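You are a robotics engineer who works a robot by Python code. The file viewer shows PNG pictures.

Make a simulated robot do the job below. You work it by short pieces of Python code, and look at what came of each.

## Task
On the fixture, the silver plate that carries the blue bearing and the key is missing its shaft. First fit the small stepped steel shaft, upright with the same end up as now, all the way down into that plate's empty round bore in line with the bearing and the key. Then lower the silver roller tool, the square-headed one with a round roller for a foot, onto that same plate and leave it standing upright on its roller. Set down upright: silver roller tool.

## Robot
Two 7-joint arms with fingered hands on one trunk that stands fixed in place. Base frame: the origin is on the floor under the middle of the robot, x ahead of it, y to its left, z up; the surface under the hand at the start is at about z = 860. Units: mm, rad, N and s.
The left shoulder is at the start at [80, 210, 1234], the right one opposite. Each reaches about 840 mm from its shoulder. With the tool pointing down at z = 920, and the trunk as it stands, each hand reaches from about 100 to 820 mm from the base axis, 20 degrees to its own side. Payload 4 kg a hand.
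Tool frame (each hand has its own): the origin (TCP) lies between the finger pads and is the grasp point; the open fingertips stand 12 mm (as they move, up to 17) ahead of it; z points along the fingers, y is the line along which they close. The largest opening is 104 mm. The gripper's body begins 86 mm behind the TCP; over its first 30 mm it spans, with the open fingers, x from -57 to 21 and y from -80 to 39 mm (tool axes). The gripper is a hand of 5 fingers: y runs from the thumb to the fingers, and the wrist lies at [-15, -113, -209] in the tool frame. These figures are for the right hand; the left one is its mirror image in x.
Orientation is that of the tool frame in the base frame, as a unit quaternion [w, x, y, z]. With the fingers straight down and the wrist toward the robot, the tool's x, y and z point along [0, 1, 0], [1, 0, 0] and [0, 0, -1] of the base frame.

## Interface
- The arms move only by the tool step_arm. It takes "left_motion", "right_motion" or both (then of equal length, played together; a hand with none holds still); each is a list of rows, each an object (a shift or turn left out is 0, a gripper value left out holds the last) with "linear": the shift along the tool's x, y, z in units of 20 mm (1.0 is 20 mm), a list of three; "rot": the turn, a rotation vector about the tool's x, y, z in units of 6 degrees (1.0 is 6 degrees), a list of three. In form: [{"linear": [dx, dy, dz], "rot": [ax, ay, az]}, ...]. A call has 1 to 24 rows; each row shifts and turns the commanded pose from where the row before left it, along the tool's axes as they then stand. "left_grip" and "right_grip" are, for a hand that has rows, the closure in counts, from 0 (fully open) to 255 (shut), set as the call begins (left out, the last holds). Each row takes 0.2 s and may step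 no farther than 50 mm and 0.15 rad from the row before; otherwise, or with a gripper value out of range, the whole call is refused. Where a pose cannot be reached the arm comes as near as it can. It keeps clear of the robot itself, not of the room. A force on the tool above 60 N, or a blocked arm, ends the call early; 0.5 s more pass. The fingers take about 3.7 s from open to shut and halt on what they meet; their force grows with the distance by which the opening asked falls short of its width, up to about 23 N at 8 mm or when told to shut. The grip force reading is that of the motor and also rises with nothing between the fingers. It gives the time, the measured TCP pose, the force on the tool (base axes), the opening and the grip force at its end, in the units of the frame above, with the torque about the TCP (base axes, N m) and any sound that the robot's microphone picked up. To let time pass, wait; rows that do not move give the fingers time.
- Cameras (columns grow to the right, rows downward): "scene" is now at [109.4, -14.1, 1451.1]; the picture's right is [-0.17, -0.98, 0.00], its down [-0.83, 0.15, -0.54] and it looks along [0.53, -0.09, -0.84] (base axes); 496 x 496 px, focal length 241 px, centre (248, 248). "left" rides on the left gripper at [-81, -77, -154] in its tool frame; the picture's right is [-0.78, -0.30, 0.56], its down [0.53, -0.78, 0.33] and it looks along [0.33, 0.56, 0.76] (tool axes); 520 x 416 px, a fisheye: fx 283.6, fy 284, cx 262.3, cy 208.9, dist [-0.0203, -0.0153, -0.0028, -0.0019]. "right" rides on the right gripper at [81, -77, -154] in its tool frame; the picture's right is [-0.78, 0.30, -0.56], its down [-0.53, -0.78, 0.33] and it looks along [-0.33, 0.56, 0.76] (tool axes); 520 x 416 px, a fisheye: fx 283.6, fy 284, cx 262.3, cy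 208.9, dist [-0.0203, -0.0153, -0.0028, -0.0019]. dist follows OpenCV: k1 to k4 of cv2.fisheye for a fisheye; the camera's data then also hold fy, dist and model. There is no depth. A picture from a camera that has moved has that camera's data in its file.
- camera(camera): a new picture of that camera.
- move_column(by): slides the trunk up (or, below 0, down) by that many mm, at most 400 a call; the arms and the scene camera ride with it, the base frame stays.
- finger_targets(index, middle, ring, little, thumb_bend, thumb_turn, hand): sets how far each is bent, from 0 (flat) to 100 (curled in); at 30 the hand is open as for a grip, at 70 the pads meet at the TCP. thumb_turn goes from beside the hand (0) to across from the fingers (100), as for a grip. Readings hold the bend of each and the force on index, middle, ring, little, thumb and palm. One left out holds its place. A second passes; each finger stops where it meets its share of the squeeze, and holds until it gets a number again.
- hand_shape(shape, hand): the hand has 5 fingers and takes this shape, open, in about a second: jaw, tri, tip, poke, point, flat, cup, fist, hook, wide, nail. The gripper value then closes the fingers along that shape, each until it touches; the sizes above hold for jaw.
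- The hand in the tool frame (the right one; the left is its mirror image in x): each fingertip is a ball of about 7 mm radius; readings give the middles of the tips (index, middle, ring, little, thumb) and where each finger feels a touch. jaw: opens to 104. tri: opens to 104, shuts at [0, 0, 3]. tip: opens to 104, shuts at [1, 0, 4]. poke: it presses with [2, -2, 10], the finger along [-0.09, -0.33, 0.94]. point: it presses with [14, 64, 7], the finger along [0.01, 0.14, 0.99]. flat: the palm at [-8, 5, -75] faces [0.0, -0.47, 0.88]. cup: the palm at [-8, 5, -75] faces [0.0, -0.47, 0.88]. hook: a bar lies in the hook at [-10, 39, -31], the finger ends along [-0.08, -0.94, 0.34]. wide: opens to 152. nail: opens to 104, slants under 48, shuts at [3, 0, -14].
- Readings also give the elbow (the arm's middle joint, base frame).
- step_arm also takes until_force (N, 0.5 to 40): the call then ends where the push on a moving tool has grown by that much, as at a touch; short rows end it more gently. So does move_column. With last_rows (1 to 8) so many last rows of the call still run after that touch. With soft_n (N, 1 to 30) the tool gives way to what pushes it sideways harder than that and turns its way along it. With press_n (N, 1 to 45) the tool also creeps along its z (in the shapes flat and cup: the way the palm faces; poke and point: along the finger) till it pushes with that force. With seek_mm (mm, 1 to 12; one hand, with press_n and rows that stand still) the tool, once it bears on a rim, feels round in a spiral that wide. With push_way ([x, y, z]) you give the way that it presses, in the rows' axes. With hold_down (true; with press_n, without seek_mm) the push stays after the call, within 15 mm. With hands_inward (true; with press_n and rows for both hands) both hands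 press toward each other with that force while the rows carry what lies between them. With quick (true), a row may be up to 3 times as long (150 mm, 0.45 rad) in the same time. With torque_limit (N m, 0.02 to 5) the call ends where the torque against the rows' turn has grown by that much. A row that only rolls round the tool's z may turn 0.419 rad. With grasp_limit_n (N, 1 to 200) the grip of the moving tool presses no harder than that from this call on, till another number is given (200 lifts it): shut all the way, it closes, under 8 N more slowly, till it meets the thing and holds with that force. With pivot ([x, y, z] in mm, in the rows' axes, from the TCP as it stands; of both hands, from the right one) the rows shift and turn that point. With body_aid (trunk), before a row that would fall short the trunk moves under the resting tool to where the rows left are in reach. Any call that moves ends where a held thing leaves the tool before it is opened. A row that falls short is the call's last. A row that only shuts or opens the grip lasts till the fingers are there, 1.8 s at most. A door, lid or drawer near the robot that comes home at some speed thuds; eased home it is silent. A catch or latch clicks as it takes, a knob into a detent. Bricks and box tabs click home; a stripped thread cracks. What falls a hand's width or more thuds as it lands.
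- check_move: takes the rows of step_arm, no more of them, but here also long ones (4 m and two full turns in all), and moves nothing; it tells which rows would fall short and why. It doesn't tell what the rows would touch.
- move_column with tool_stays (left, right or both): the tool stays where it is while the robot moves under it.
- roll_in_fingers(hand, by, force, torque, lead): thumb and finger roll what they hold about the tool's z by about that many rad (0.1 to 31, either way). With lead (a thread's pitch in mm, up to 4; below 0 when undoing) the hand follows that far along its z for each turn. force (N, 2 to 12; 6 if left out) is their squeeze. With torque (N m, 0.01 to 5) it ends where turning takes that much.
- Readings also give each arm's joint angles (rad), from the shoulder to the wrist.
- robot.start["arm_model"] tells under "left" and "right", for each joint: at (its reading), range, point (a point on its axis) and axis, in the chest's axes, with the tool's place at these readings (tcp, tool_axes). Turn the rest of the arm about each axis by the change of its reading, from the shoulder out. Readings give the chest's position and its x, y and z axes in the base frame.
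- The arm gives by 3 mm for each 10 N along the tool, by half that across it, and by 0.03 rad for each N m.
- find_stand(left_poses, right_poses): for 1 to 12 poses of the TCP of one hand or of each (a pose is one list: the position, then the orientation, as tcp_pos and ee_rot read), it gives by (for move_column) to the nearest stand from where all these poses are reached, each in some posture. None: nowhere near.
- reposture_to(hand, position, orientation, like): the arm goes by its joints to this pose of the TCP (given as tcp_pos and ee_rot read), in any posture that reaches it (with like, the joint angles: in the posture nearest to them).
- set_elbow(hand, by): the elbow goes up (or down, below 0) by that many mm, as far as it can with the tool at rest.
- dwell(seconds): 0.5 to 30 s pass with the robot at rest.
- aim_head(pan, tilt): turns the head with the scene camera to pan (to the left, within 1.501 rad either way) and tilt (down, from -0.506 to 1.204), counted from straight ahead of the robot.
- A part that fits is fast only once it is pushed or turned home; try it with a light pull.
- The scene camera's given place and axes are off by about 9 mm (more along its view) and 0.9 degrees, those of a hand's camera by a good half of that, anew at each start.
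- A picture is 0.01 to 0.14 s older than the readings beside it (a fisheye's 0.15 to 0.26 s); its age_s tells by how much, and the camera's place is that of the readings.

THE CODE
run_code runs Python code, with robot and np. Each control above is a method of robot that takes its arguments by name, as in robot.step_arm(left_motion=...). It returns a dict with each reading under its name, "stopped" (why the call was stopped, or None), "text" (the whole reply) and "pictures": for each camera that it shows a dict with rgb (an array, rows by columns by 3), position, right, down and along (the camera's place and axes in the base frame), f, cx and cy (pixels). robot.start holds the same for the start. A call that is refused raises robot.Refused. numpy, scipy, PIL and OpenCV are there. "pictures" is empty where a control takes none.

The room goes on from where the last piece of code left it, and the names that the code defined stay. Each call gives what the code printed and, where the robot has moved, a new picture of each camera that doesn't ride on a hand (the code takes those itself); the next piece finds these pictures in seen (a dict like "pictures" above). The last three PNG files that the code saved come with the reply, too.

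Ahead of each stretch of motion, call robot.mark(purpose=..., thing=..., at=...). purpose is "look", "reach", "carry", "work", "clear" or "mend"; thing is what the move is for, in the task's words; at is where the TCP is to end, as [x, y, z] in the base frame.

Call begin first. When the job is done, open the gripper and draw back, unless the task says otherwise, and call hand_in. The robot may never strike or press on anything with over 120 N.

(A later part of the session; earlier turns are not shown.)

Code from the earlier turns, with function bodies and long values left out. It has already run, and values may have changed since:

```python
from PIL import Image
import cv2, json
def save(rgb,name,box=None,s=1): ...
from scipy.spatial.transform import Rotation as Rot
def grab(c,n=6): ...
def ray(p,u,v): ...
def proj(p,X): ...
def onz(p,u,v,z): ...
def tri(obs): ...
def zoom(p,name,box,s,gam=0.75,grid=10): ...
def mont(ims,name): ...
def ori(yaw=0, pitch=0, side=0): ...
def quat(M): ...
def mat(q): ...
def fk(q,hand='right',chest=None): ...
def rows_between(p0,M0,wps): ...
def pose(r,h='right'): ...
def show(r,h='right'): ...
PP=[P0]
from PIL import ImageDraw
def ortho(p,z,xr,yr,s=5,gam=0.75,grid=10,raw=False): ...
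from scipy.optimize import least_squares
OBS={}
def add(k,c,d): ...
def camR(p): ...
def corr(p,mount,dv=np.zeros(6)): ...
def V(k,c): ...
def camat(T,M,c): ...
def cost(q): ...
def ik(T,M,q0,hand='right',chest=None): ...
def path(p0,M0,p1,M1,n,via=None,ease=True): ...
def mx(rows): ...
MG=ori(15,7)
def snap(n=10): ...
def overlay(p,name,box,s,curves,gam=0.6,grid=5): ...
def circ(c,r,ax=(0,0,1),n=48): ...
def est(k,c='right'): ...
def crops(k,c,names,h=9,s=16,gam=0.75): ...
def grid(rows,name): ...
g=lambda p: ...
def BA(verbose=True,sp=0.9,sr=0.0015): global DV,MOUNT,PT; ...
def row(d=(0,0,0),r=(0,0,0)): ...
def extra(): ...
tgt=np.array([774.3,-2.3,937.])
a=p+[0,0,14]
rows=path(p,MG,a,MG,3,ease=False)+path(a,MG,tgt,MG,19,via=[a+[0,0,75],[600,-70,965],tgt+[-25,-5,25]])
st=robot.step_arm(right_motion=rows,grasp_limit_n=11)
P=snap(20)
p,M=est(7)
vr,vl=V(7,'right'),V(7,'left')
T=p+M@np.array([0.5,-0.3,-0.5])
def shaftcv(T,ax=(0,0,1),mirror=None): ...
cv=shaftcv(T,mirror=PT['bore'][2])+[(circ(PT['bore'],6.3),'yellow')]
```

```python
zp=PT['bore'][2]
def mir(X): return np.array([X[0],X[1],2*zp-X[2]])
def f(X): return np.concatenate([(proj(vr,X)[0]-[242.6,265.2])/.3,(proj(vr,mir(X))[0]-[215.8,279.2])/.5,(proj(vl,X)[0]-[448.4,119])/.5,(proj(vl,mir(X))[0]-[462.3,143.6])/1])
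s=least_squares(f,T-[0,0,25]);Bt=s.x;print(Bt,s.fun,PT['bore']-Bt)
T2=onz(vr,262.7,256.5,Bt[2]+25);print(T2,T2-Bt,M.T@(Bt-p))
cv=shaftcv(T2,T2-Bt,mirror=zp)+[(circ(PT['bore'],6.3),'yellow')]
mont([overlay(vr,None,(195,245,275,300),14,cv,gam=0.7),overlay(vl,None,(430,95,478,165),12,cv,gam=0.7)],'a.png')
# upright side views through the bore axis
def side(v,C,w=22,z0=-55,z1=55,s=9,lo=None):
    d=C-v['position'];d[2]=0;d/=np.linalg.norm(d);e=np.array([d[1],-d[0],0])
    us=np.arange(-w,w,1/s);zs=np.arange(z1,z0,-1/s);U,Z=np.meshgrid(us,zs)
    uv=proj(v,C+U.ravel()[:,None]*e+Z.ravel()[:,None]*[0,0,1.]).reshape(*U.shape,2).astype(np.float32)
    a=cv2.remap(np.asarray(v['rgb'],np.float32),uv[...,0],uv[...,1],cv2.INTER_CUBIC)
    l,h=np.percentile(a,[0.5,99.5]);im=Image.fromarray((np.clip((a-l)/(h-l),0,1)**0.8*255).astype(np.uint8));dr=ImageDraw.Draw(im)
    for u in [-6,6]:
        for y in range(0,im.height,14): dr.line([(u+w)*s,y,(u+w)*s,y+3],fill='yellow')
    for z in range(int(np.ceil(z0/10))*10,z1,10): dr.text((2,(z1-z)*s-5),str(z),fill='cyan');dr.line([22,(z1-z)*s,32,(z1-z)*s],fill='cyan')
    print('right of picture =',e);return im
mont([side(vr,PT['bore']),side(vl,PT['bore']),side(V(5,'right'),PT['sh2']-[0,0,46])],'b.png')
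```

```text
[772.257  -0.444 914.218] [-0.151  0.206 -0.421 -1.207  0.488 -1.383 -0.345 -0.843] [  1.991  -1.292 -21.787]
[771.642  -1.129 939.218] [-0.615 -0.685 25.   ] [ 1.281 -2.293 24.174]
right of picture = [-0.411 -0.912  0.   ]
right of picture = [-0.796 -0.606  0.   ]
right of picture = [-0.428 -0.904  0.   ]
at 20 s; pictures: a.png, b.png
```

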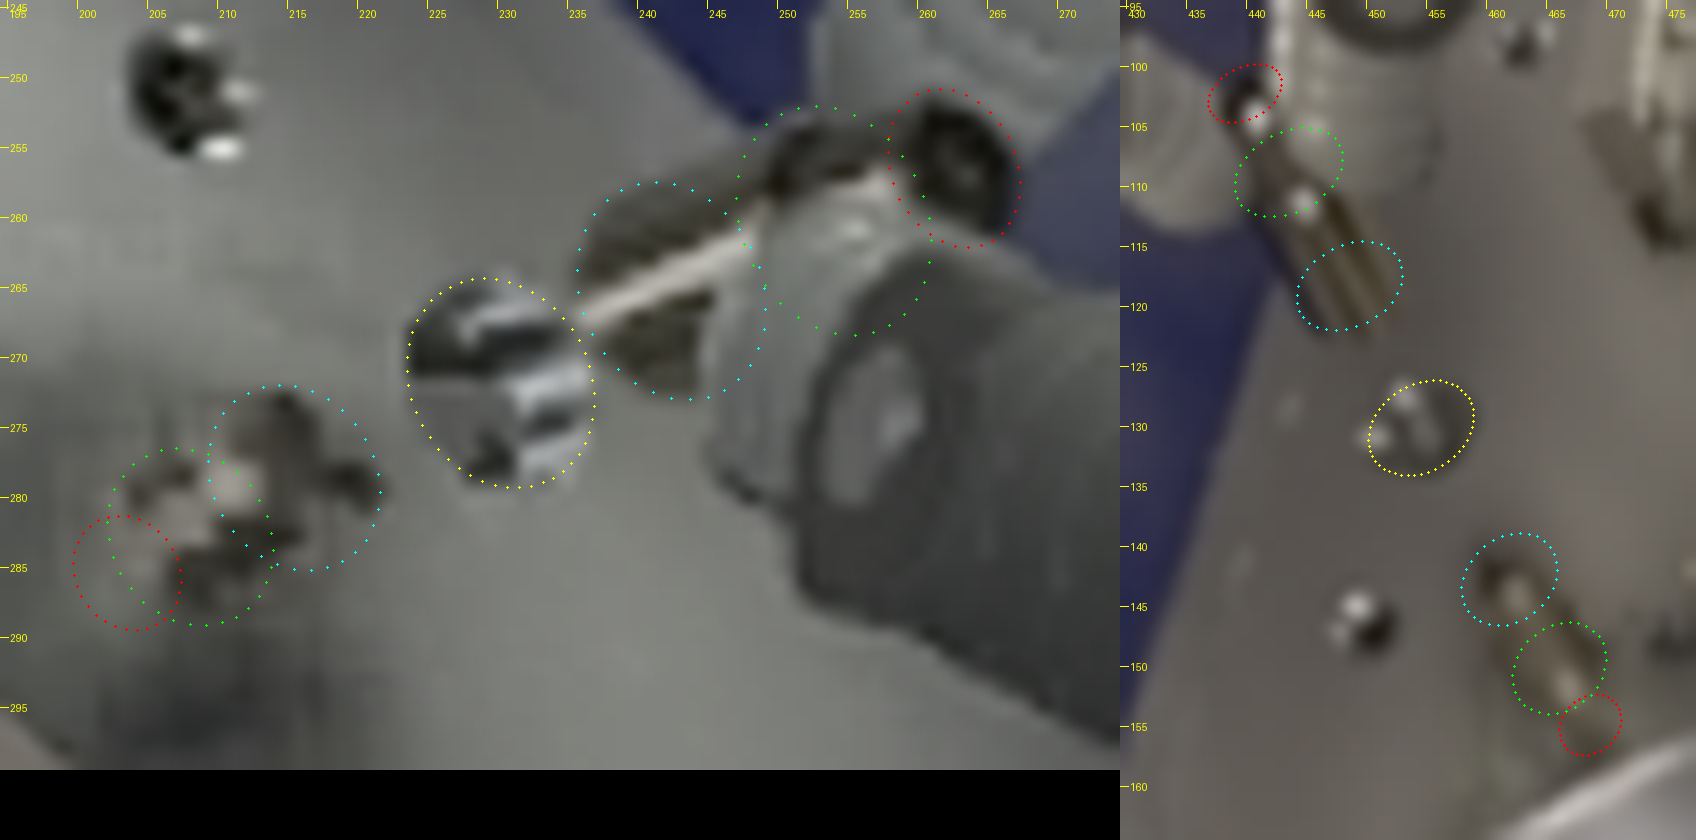

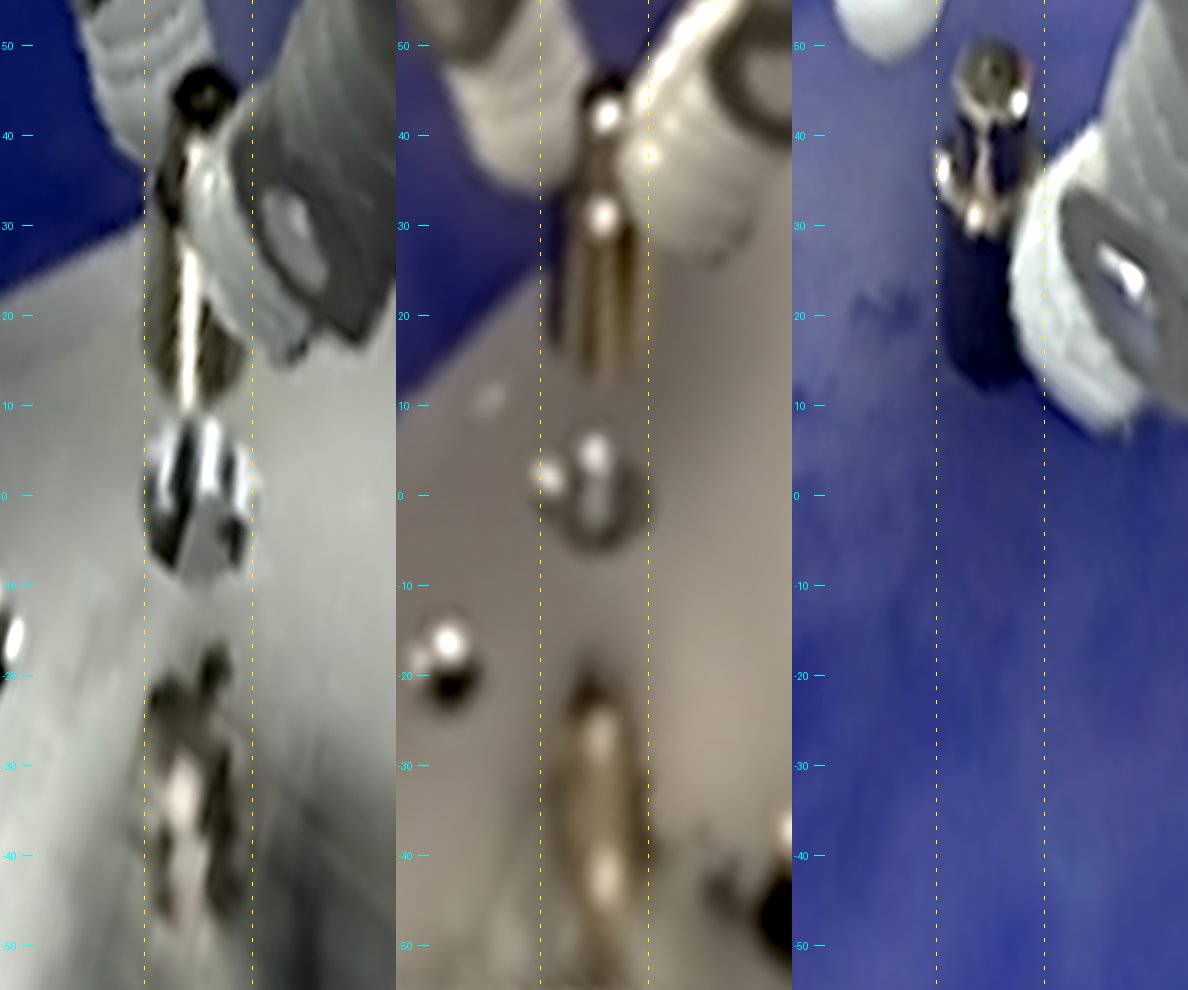

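```python
FOOT=M.T@(Bt-p)
M2=Rot.from_rotvec(np.radians([-1.3,0.9,0])).as_matrix()@M
tgt=PT['bore']+[0,0,3.5]-M2@FOOT;print(tgt,tgt-p)
robot.mark(purpose='carry',thing='small stepped steel shaft',at=[float(x) for x in tgt])
st=robot.step_arm(right_motion=path(p,M,tgt,M2,6,via=[tgt+[0,0,9]]))
show(st);extra();P=snap(20)
grid([crops(8,'right',['bore','h1','h2','h3','h4'],11,14),crops(8,'right',['f1','f3','f5'],11,14)+crops(8,'right',['bearing'],22,7),crops(8,'left',['bore','h1','h2','h3','h4'],8,19)],'a.png')
mont([zoom(PP[7]['right'],None,(218,240,278,290),13,gam=0.7,grid=5),zoom(P['right'],None,(218,240,278,290),13,gam=0.7,grid=5)],'b.png')
```

```text
[774.278  -2.569 920.232] [  2.372  -0.741 -18.26 ]
t 21.3 stopped None
  tcp_pos [775.8, -3.8, 919.3]
  ee_rot [0.036, 0.608, 0.792, 0.036]
  ft_force [-0.2, 0.0, 0.5]
  wrist_torque [-0.04, 0.02, 0.0]
  grip_width 6.0
  grasp_force 10.8
  bend [68.0, 100.0, 100.0, 100.0, 67.0, 100.0]
  finger forces [9.2, 0.0, 0.0, 0.1, 9.2, 0.1]
  fingertips [[1.1, 8.3, 4.3], [-9.1, -1.6, -58.1], [-24.4, -3.3, -64.3], [-36.1, -5.0, -70.9], [-0.1, -9.6, 1.5]]
  joint angles [-0.148, 1.487, -0.963, 0.307, 0.834, -0.923, 0.169]
  elbow [377.5, -182.7, 1078.8]
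  chest [3.7, 2.2, 1115.1]
['right_touch: [[1.2, 3.3, 3.8], -, -, -, [1.4, -5.6, 3.8]]', "right joints allow a turn about the tool's z of: [0.524, -0.349]"]
view 8
at 21 s; pictures: scene, a.png, b.png
```

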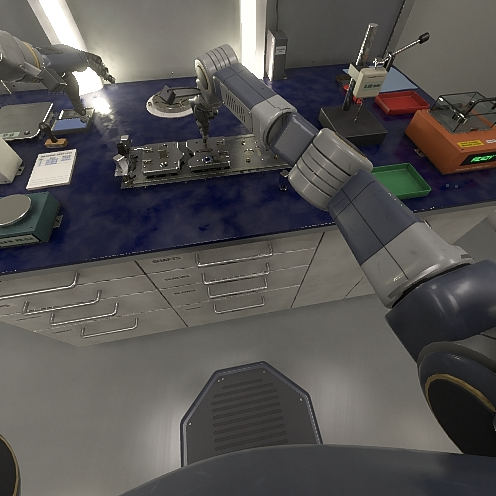

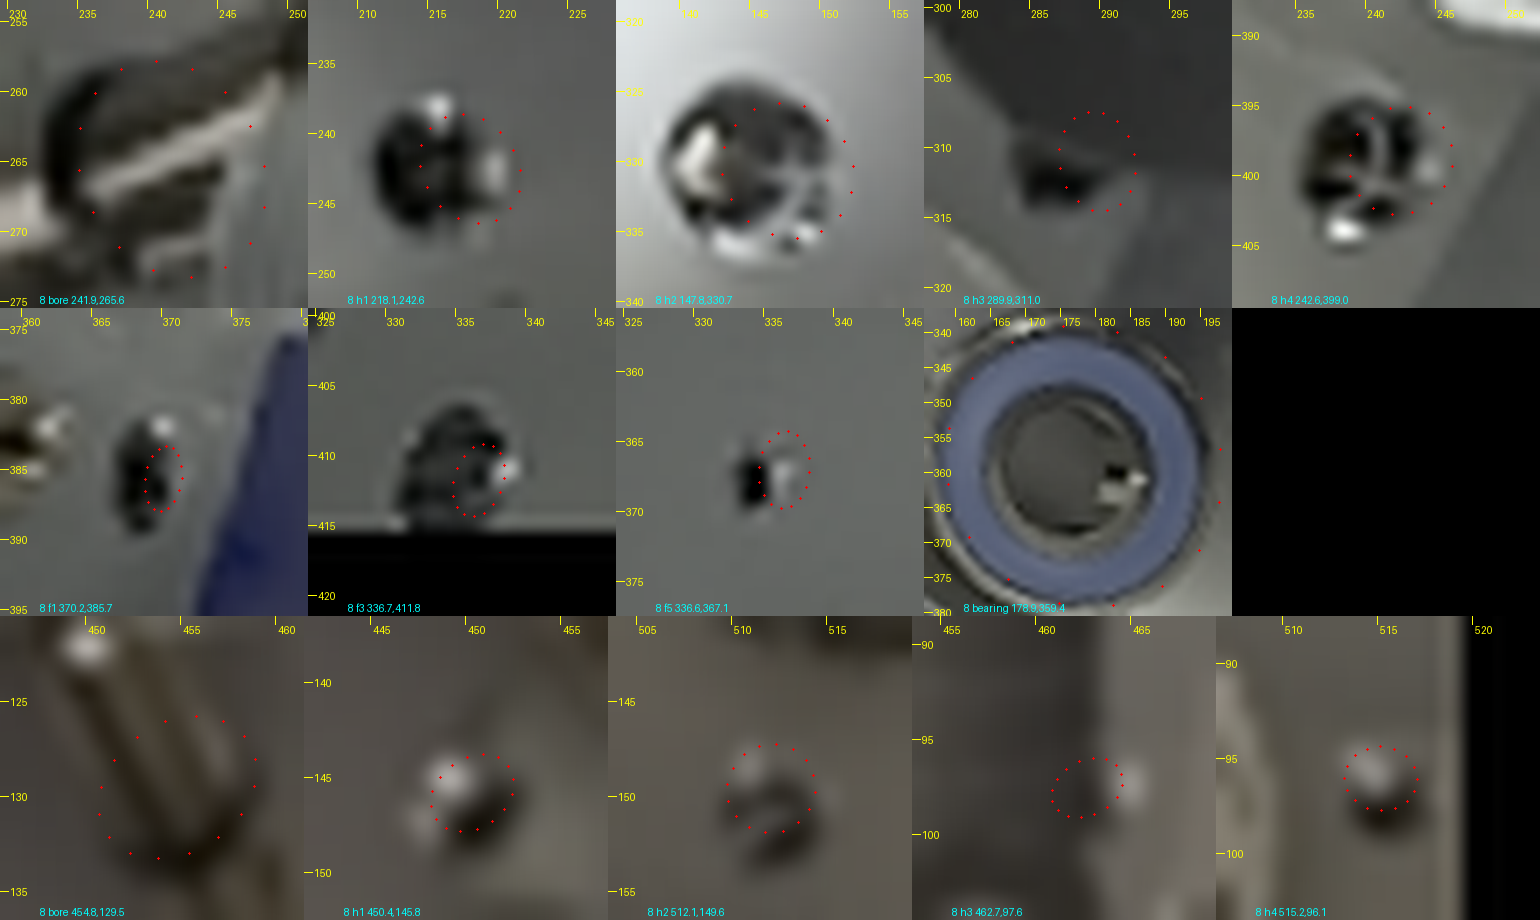

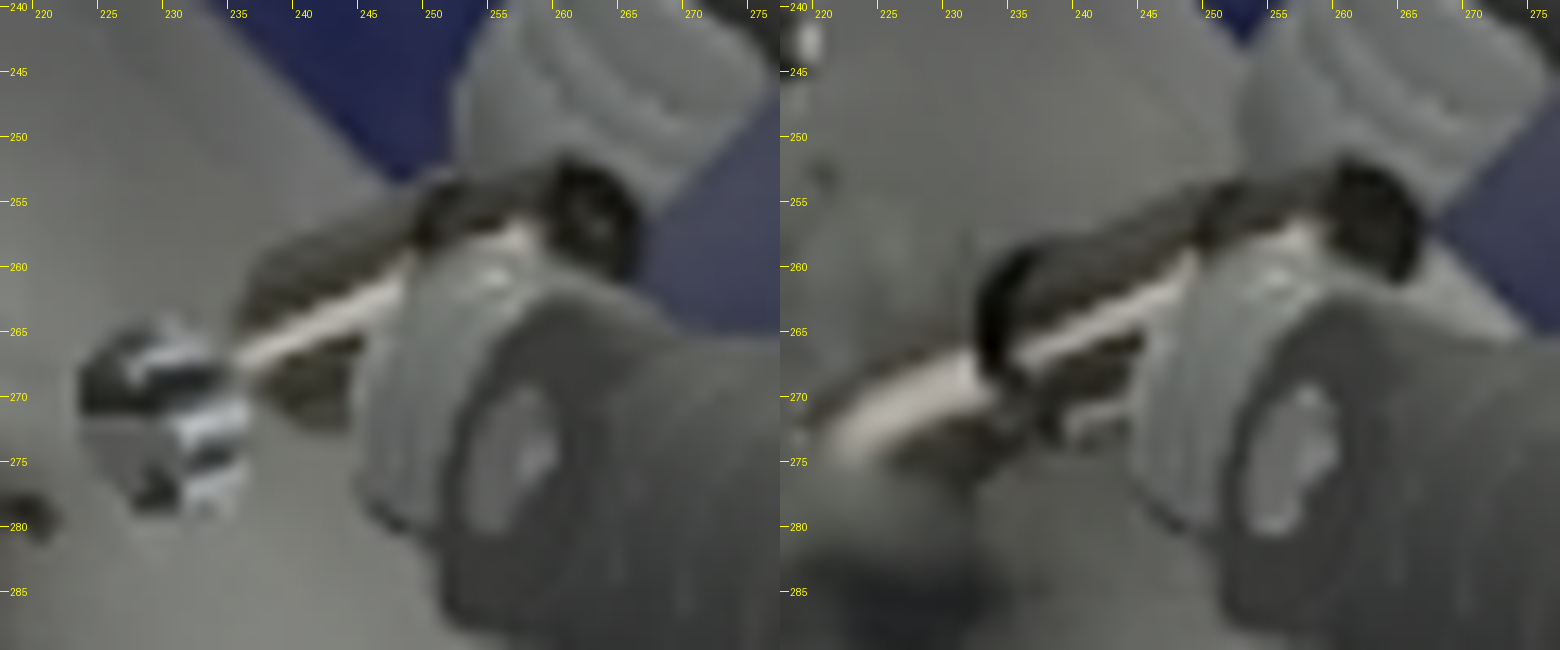

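```python
add(8,'right',dict(bore=(239.8,266.0),h1=(215.8,242.7),h2=(144.7,330.4),h3=(287.4,311.1),h4=(240.3,399.3),f1=(368.9,385.6),f3=(335.0,411.7),f5=(335.1,367.5),bearing=(176.2,359.6)))
add(8,'left',dict(bore=(454.5,130.2),h1=(449.7,146.3),h2=(512.1,150.6),h3=(462.9,98),h4=(515.2,96.7)))
BA(False)
p,M=est(8);vr,vl=V(8,'right'),V(8,'left')
p7,M7=est(7);zp=PT['bore'][2];a,b=V(7,'right'),V(7,'left')
def f(X): return np.concatenate([(proj(a,X)[0]-[242.6,265.2])/.3,(proj(a,mir(X))[0]-[215.8,279.2])/.5,(proj(b,X)[0]-[448.4,119])/.5,(proj(b,mir(X))[0]-[462.3,143.6])/1])
FOOT=M7.T@(least_squares(f,Bt).x-p7)
print(p,FOOT,PT['bore'],PT['bore']-(p+M@FOOT))
AX=M7.T@(T2-Bt);AX/=np.linalg.norm(AX);print(M@AX)
cv=shaftcv(p+M@(FOOT+25*AX),M@AX,mirror=zp)+[(circ(PT['bore'],6.3),'yellow')]
mont([overlay(vr,None,(210,245,275,290),16,cv,gam=0.7),overlay(vl,None,(435,105,473,155),15,cv,gam=0.7)],'a.png')
mont([side(vr,PT['bore'],16,-30,35,14),side(vl,PT['bore'],16,-30,35,14),side(V(7,'left'),PT['bore'],16,-30,35,14)],'b.png')
```

```text
[775.046  -3.534 918.843] [ 1.329 -2.347 24.08 ] [774.167  -1.59  892.437] [-0.72   0.992 -2.195]
[-0.007 -0.008  1.   ]
right of picture = [-0.434 -0.901  0.   ]
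right of picture = [-0.795 -0.606  0.   ]
right of picture = [-0.795 -0.606  0.   ]
at 21 s; pictures: a.png, b.png
```

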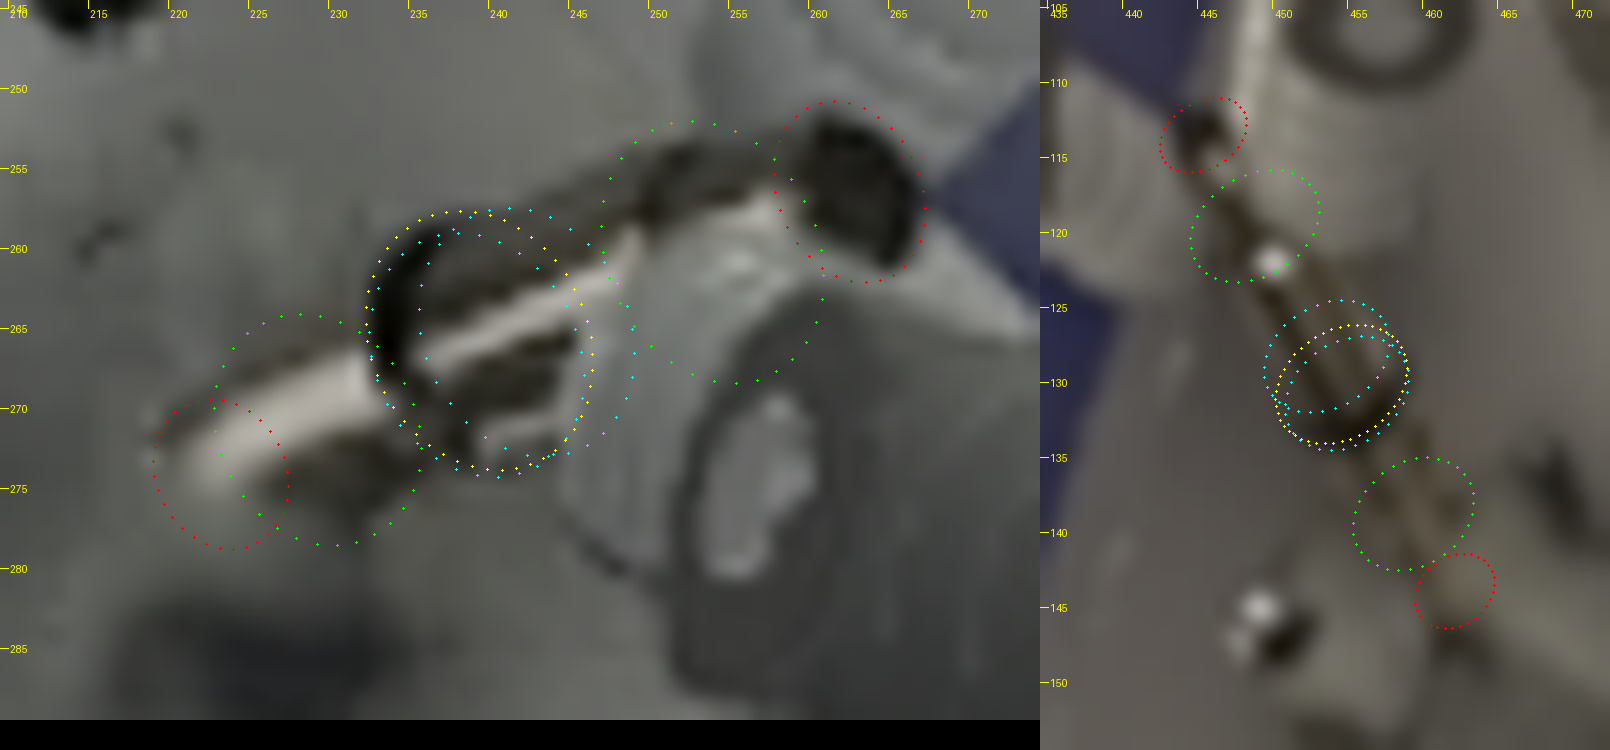

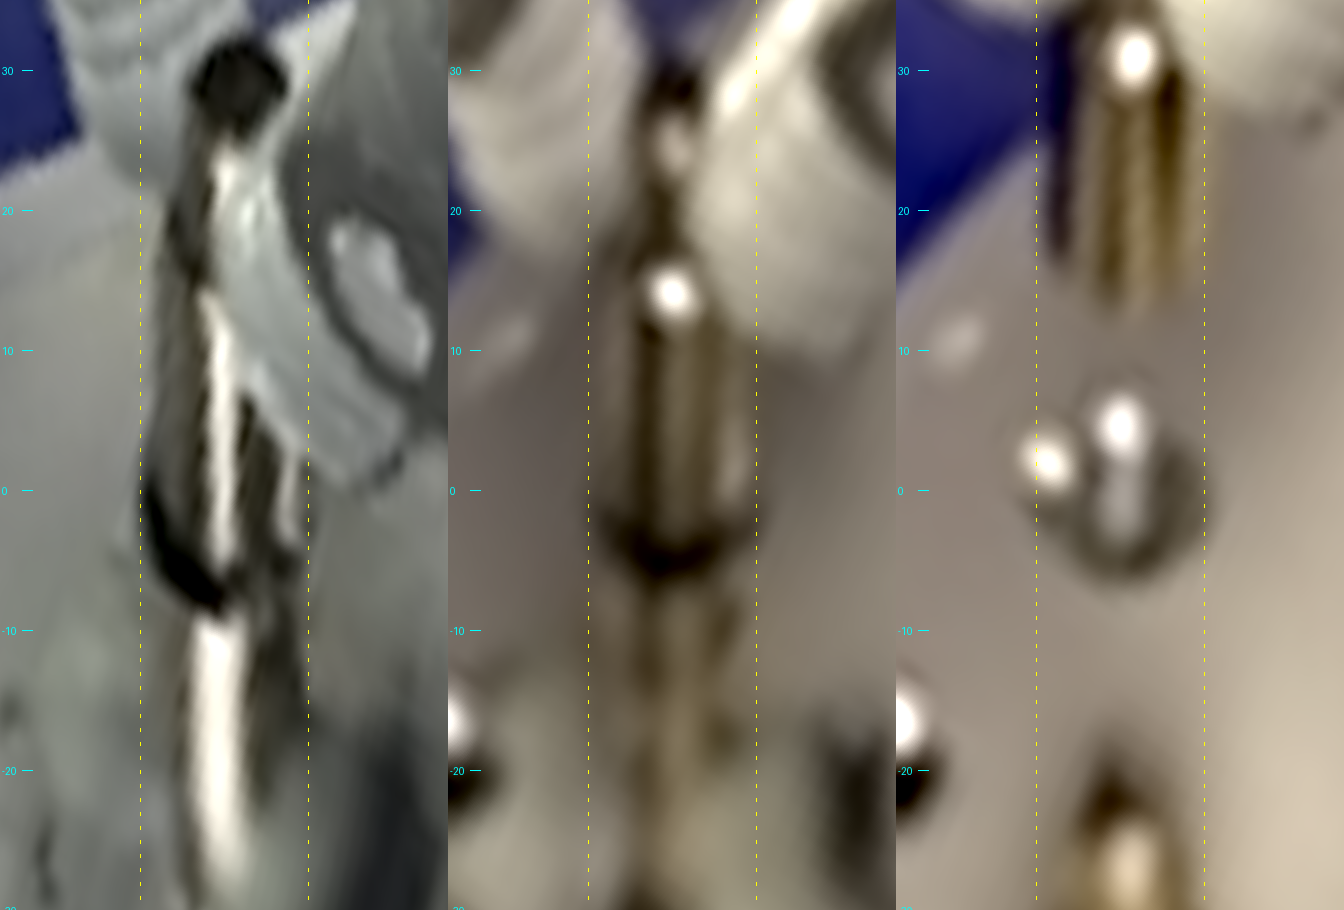

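```python
robot.mark(purpose='work',thing='small stepped steel shaft',at=[774.3,-2.6,906.])
def brow(d,M): return row(M.T@np.array(d,float))
rows=[brow([-0.65,0.9,-0.2],M),brow([0,0,-0.4],M)]+[brow([0,0,-0.6],M)]*6+[brow([0,0,-0.9],M)]*10
st=robot.step_arm(right_motion=rows,until_force=3)
show(st);extra();P=snap(20)
mont([zoom(PP[8]['right'],None,(208,230,278,290),11,gam=0.7,grid=5),zoom(P['right'],None,(208,230,278,290),11,gam=0.7,grid=5)],'a.png')
mont([zoom(PP[8]['left'],None,(430,100,480,155),14,gam=0.7,grid=5),zoom(P['left'],None,(430,100,480,155),14,gam=0.7,grid=5)],'b.png')
```

```text
t 22.8 stopped stopped in row 5 (right hand): the force on the tool changed by as much as was asked; the commanded pose now lies on the row's line, as far along as the tool got
  tcp_pos [775.7, -2.7, 919.0]
  ee_rot [0.036, 0.608, 0.792, 0.036]
  ft_force [0.4, 0.1, 1.7]
  wrist_torque [-0.01, 0.0, -0.05]
  grip_width 6.0
  grasp_force 11.3
  bend [69.0, 100.0, 100.0, 100.0, 67.0, 100.0]
  finger forces [9.6, 0.1, 0.1, 0.0, 9.5, 0.1]
  fingertips [[2.1, 7.6, 3.7], [-9.1, -1.6, -58.1], [-24.4, -3.3, -64.3], [-36.1, -5.0, -70.9], [-0.1, -9.6, 1.5]]
  joint angles [-0.148, 1.485, -0.962, 0.312, 0.829, -0.925, 0.175]
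  elbow [377.5, -182.7, 1078.8]
  chest [3.6, 2.1, 1115.1]
['right_touch: [[2.3, 3.6, 4.7], -, -, -, [1.1, -5.0, 3.8]]', "right joints allow a turn about the tool's z of: [0.524, -0.349]", "stopped in row 5 (right hand): the force on the tool changed by as much as was asked; the commanded pose now lies on the row's line, as far along as the tool got"]
view 9
at 23 s; pictures: scene, a.png, b.png
```

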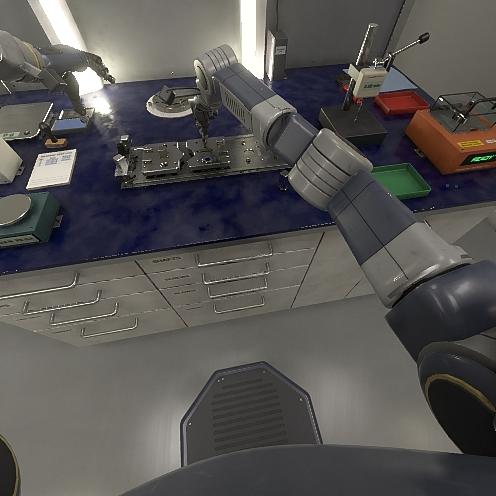

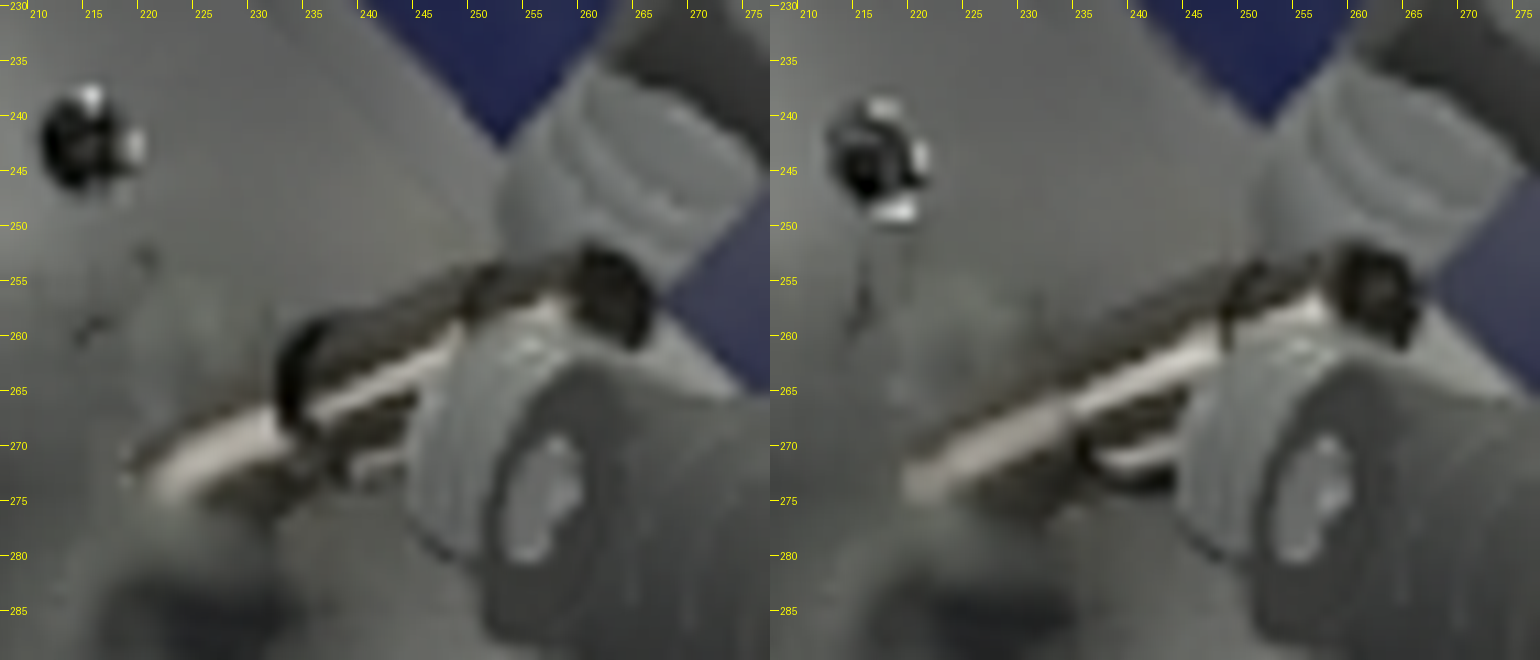

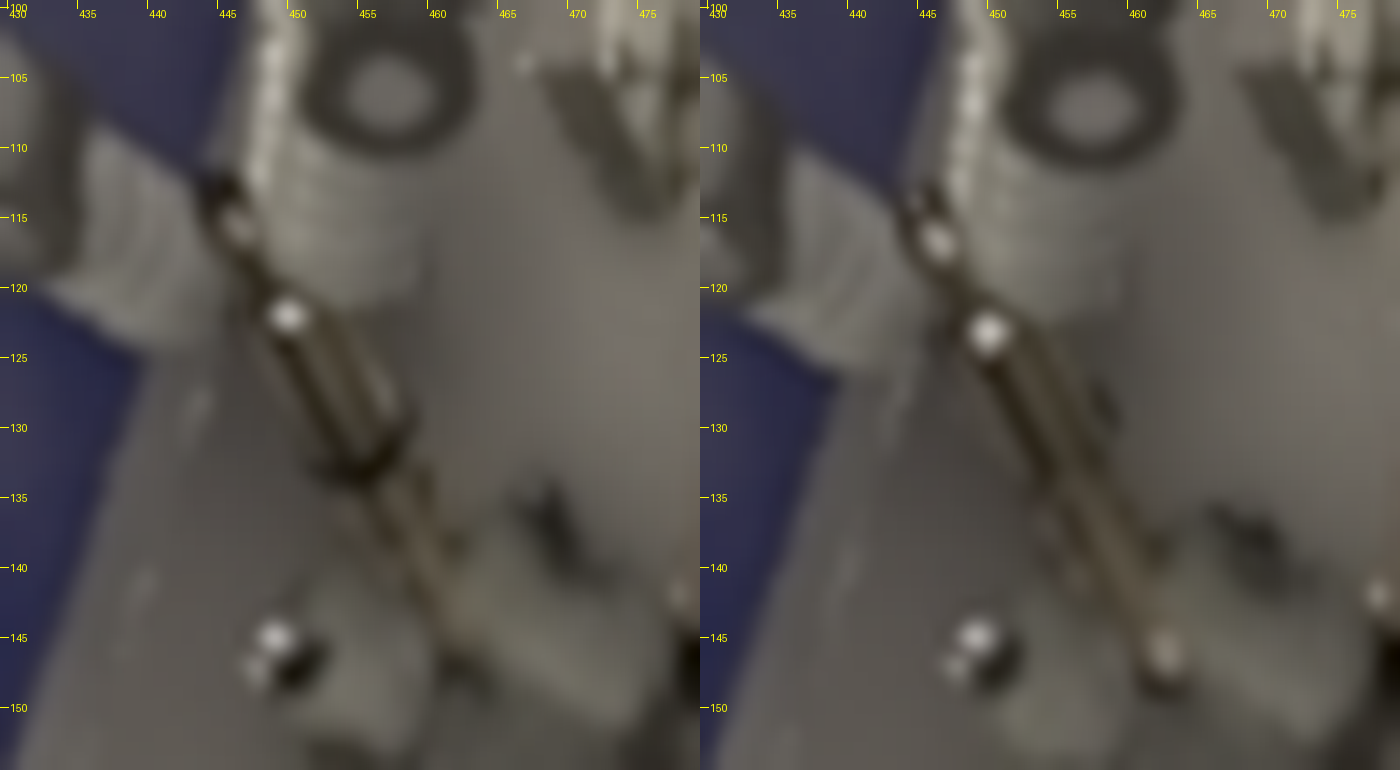

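```python
PP[9]['right']=grab('right',40);PP[9]['left']=grab('left',30)
grid([crops(9,'right',['bore','h1','h2','h3','h4'],11,14),crops(9,'right',['f1','f3','f5'],11,14)+crops(9,'right',['bearing'],22,7)],'a.png')
def zc(p,box,s,lo=10,hi=120):
    q=dict(p);q['rgb']=np.clip((p['rgb']-lo)/(hi-lo),0,1)*255;return zoom(q,None,box,s,gam=0.9,grid=5)
mont([zc(PP[k]['right'],(226,248,256,280),19) for k in [7,8,9]],'b.png')
mont([zc(PP[k]['left'],(442,116,468,142),20,20,100) for k in [7,8,9]],'c.png')
```

```text
at 23 s; pictures: a.png, b.png, c.png
```

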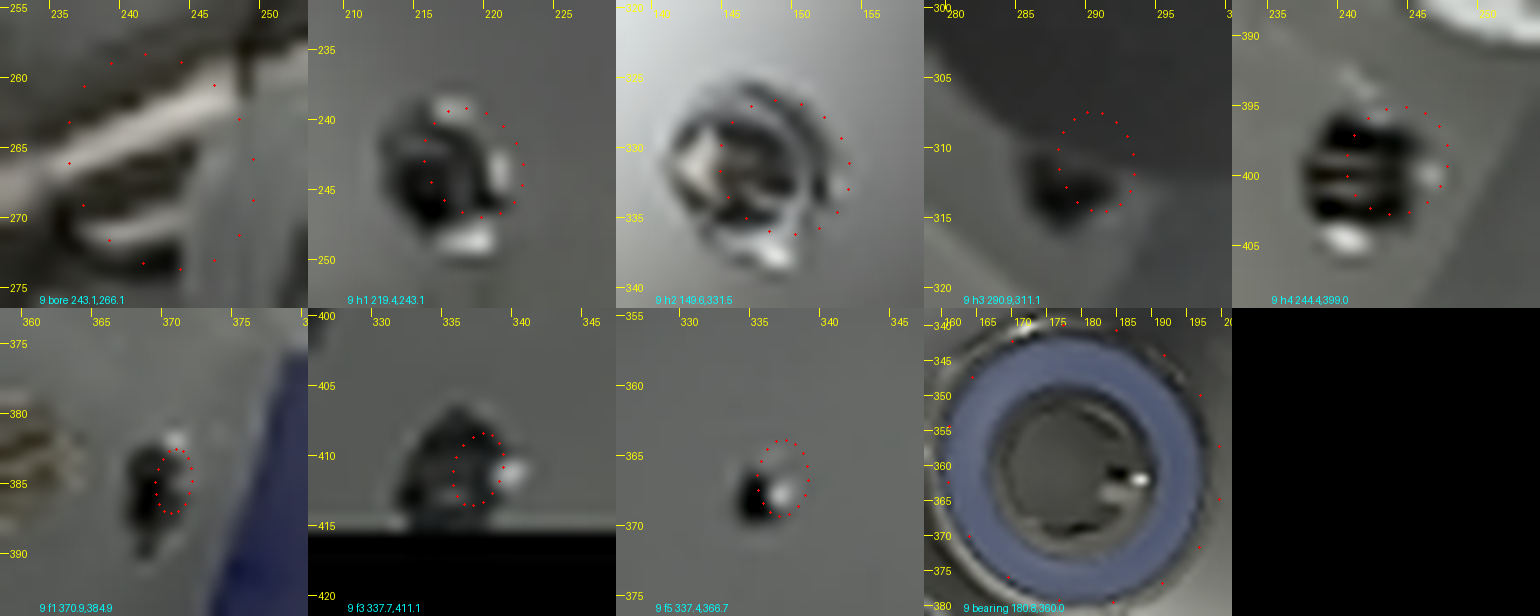

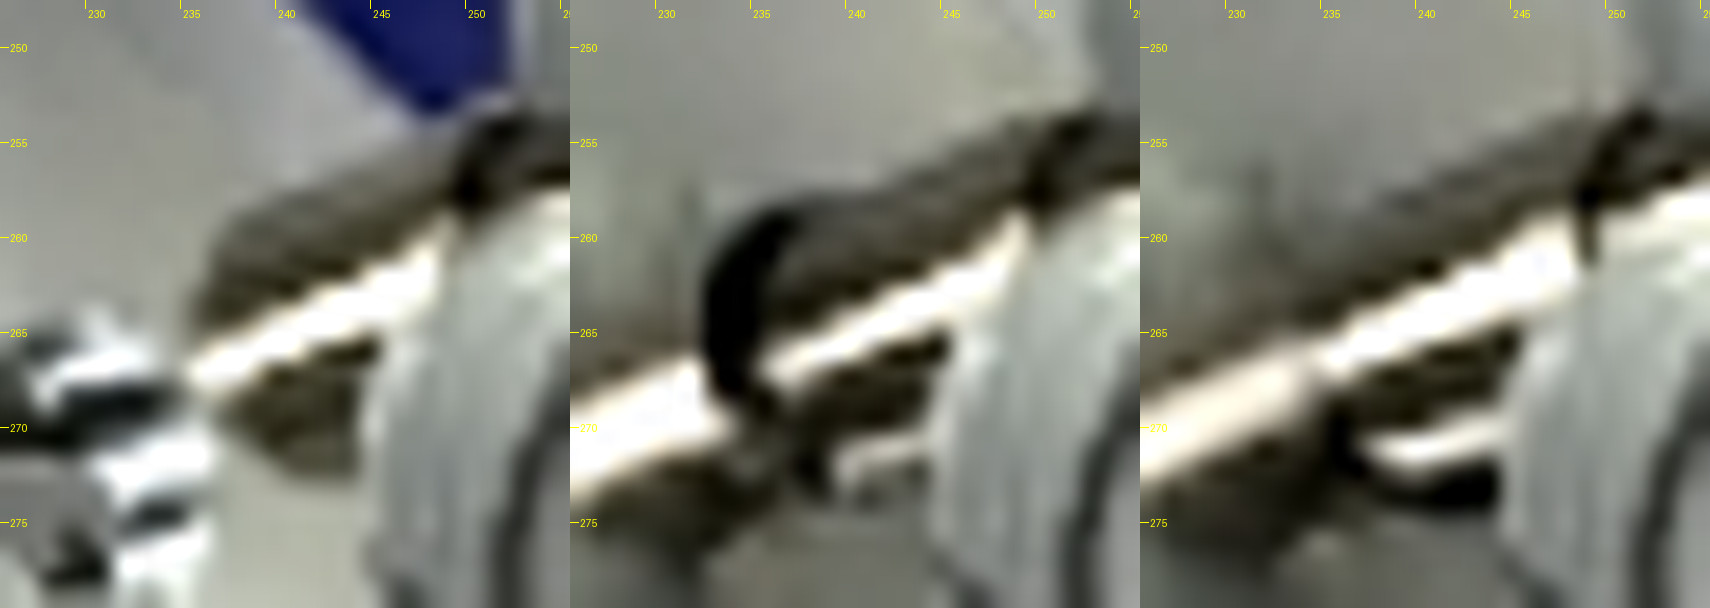

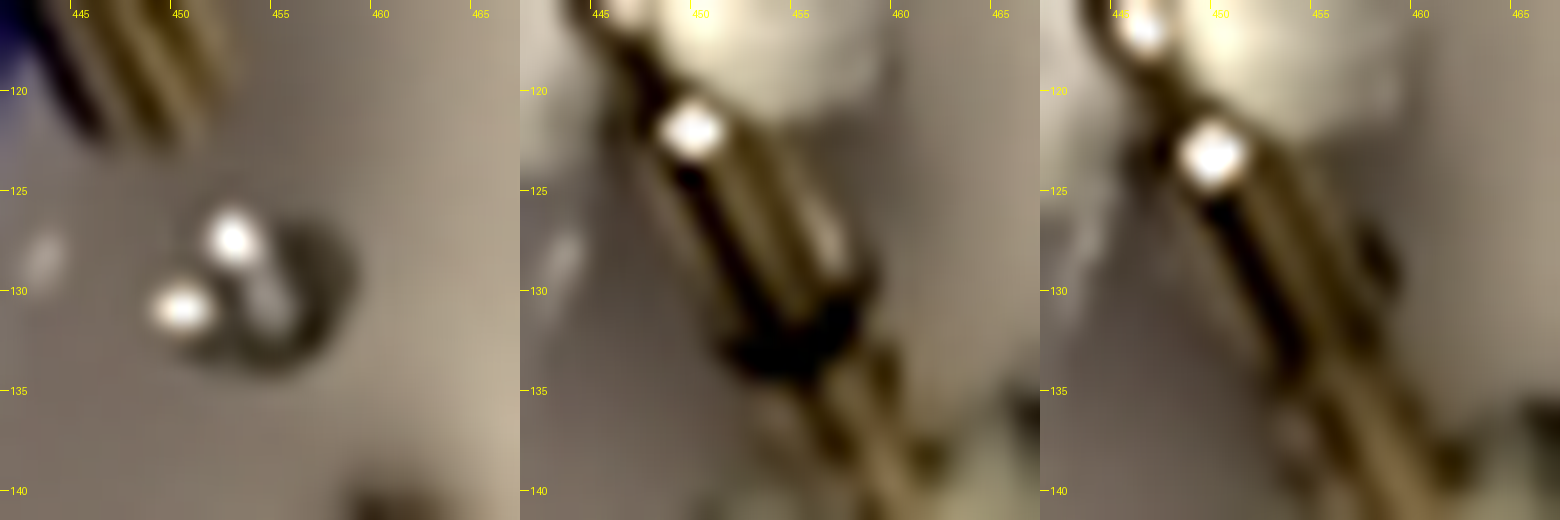

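```python
v=V(9,'right');d=onz(v,241.1,266.8,zp)-onz(v,241.4,264.5,zp);print(d)
p,M=est(9)
down=[float(x) for x in M.T@np.array([0,0,-1.])]
robot.mark(purpose='work',thing='small stepped steel shaft',at=[773.5,-3.7,906.])
rows=[brow(d*1.05/7,M)]*7+[row()]*3
st=robot.step_arm(right_motion=rows,press_n=2,push_way=down)
show(st);extra();P=snap(20)
mont([zoom(PP[9]['right'],None,(208,230,278,290),11,gam=0.7,grid=5),zoom(P['right'],None,(208,230,278,290),11,gam=0.7,grid=5)],'a.png')
mont([zoom(PP[9]['left'],None,(430,100,480,155),14,gam=0.7,grid=5),zoom(P['left'],None,(430,100,480,155),14,gam=0.7,grid=5)],'b.png')
```

```text
[-1.689 -0.824  0.   ]
t 24.9 stopped None
  tcp_pos [774.1, -3.6, 919.0]
  ee_rot [0.036, 0.608, 0.792, 0.036]
  ft_force [0.7, -0.8, 2.8]
  wrist_torque [0.0, -0.02, 0.0]
  grip_width 5.1
  grasp_force 10.9
  bend [69.0, 100.0, 100.0, 100.0, 68.0, 100.0]
  finger forces [10.6, 0.0, 0.0, 0.0, 9.5, 0.1]
  fingertips [[2.1, 7.6, 3.7], [-9.1, -1.6, -58.1], [-24.4, -3.3, -64.3], [-36.1, -5.0, -70.9], [1.2, -10.4, 3.8]]
  joint angles [-0.138, 1.48, -0.965, 0.333, 0.826, -0.932, 0.183]
  elbow [378.2, -187.9, 1078.5]
  chest [3.6, 2.1, 1115.1]
['right_mean force: [1.16, -0.31, 2.06]', 'right_touch: [[2.0, 3.9, 4.7], -, -, -, [2.0, -5.1, 4.7]]', "right joints allow a turn about the tool's z of: [0.524, -0.349]"]
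view 10
at 25 s; pictures: scene, a.png, b.png
```

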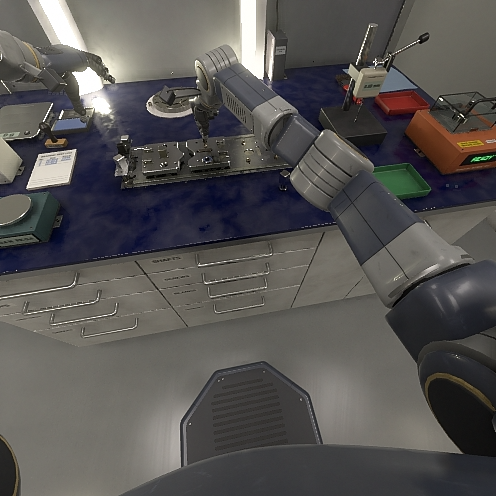

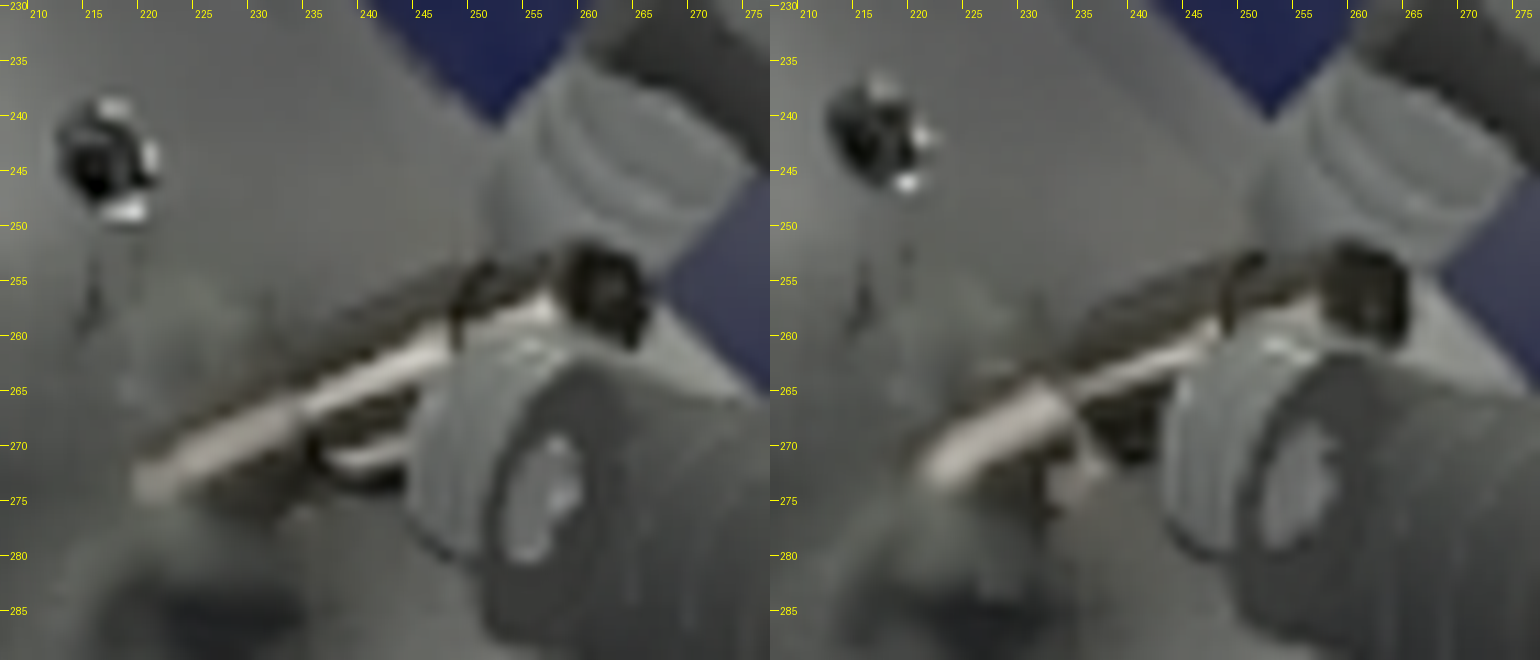

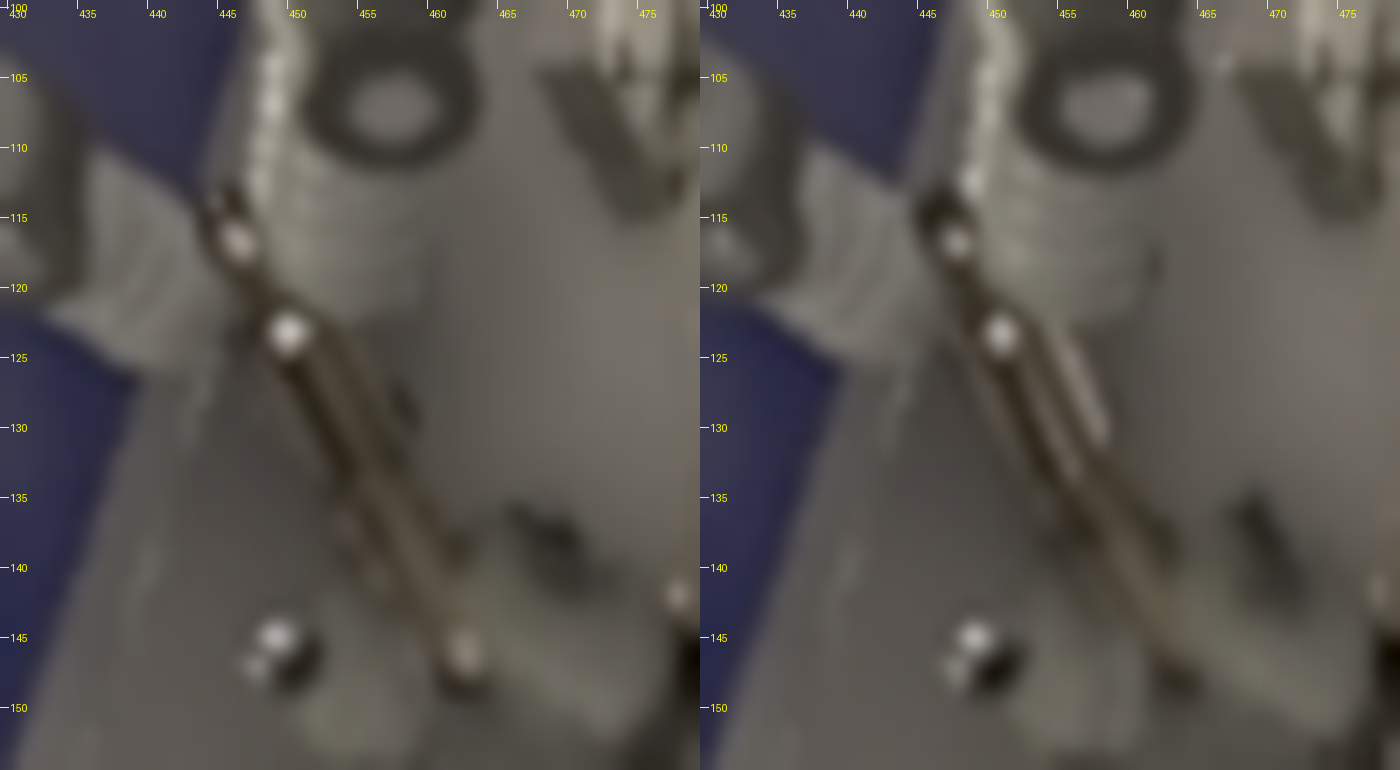

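```python
PP[10]['right']=grab('right',40);PP[10]['left']=grab('left',30)
add(9,'right',dict(h1=(217.2,243.9),h2=(146.7,331.7),h3=(288.6,311.8),h4=(242.2,400.0),f1=(369.7,385.6),f3=(336.0,411.7),f5=(336.1,367.8),bearing=(178.3,360.7)))
for k in [9,10]: add(k,'left',dict(bore=(454.5,130.2),h1=(449.7,146.3),h2=(512.1,150.6),h3=(462.9,98),h4=(515.2,96.7)))
def shift(a,b,c,h):
    u,v=int(round(c[0])),int(round(c[1]))
    A=cv2.GaussianBlur(a['rgb'].mean(2).astype(np.float32),(0,0),0.8)[max(v-h,0):v+h,max(u-h,0):u+h]
    B=cv2.GaussianBlur(b['rgb'].mean(2).astype(np.float32),(0,0),0.8)
    W=np.array([[1,0,max(u-h,0)],[0,1,max(v-h,0)]],np.float32)
    cc,W2=cv2.findTransformECC(A,B,W.copy(),cv2.MOTION_TRANSLATION,(3,100,1e-5),None,1)
    return (W2-W)[:,2],cc
o={}
for n in ['h1','h2','h4','f1','f5','bearing']:
    for ka,kb in [(8,9),(9,10)]:
        s_,cc=shift(PP[ka]['right'],PP[kb]['right'],OBS[(ka,'right',n)],24 if n=='bearing' else 9);print(n,ka,s_,round(cc,3))
    o[n]=tuple(np.array(OBS[(9,'right',n)])+s_)
add(10,'right',o);BA(False)
for k in [7,8,9,10]: print(k,est(k)[0],proj(V(k,'right'),PT['bore']))
mont([side(V(k,c),PT['bore'],13,-30,35,14) for c in ['right','left'] for k in [9,10]],'a.png')
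mont([zc(PP[k]['right'],(226,245,272,280),18) for k in [9,10]],'b.png')
```

```text
h1 8 [1.694 0.833] 0.921
h1 9 [ 0.214 -2.042] 0.954
h2 8 [2.446 1.52 ] 0.967
h2 9 [ 0.025 -2.258] 0.984
h4 8 [2.212 0.703] 0.956
h4 9 [-0.545 -1.438] 0.908
f1 8 [0.807 0.145] 0.972
f1 9 [-0.035 -1.133] 0.959
f5 8 [1.037 0.419] 0.989
f5 9 [-0.196 -1.749] 0.951
bearing 8 [2.239 0.972] 0.976
bearing 9 [ 0.137 -2.334] 0.981
7 [771.931  -1.617 938.443] [[230.423 271.886]]
8 [775.085  -3.517 918.875] [[239.559 265.72 ]]
9 [774.924  -2.274 918.776] [[240.908 266.669]]
10 [773.736  -3.143 918.614] [[240.939 264.771]]
right of picture = [-0.443 -0.897  0.   ]
right of picture = [-0.432 -0.902  0.   ]
right of picture = [-0.795 -0.606  0.   ]
right of picture = [-0.795 -0.607  0.   ]
at 25 s; pictures: a.png, b.png
```

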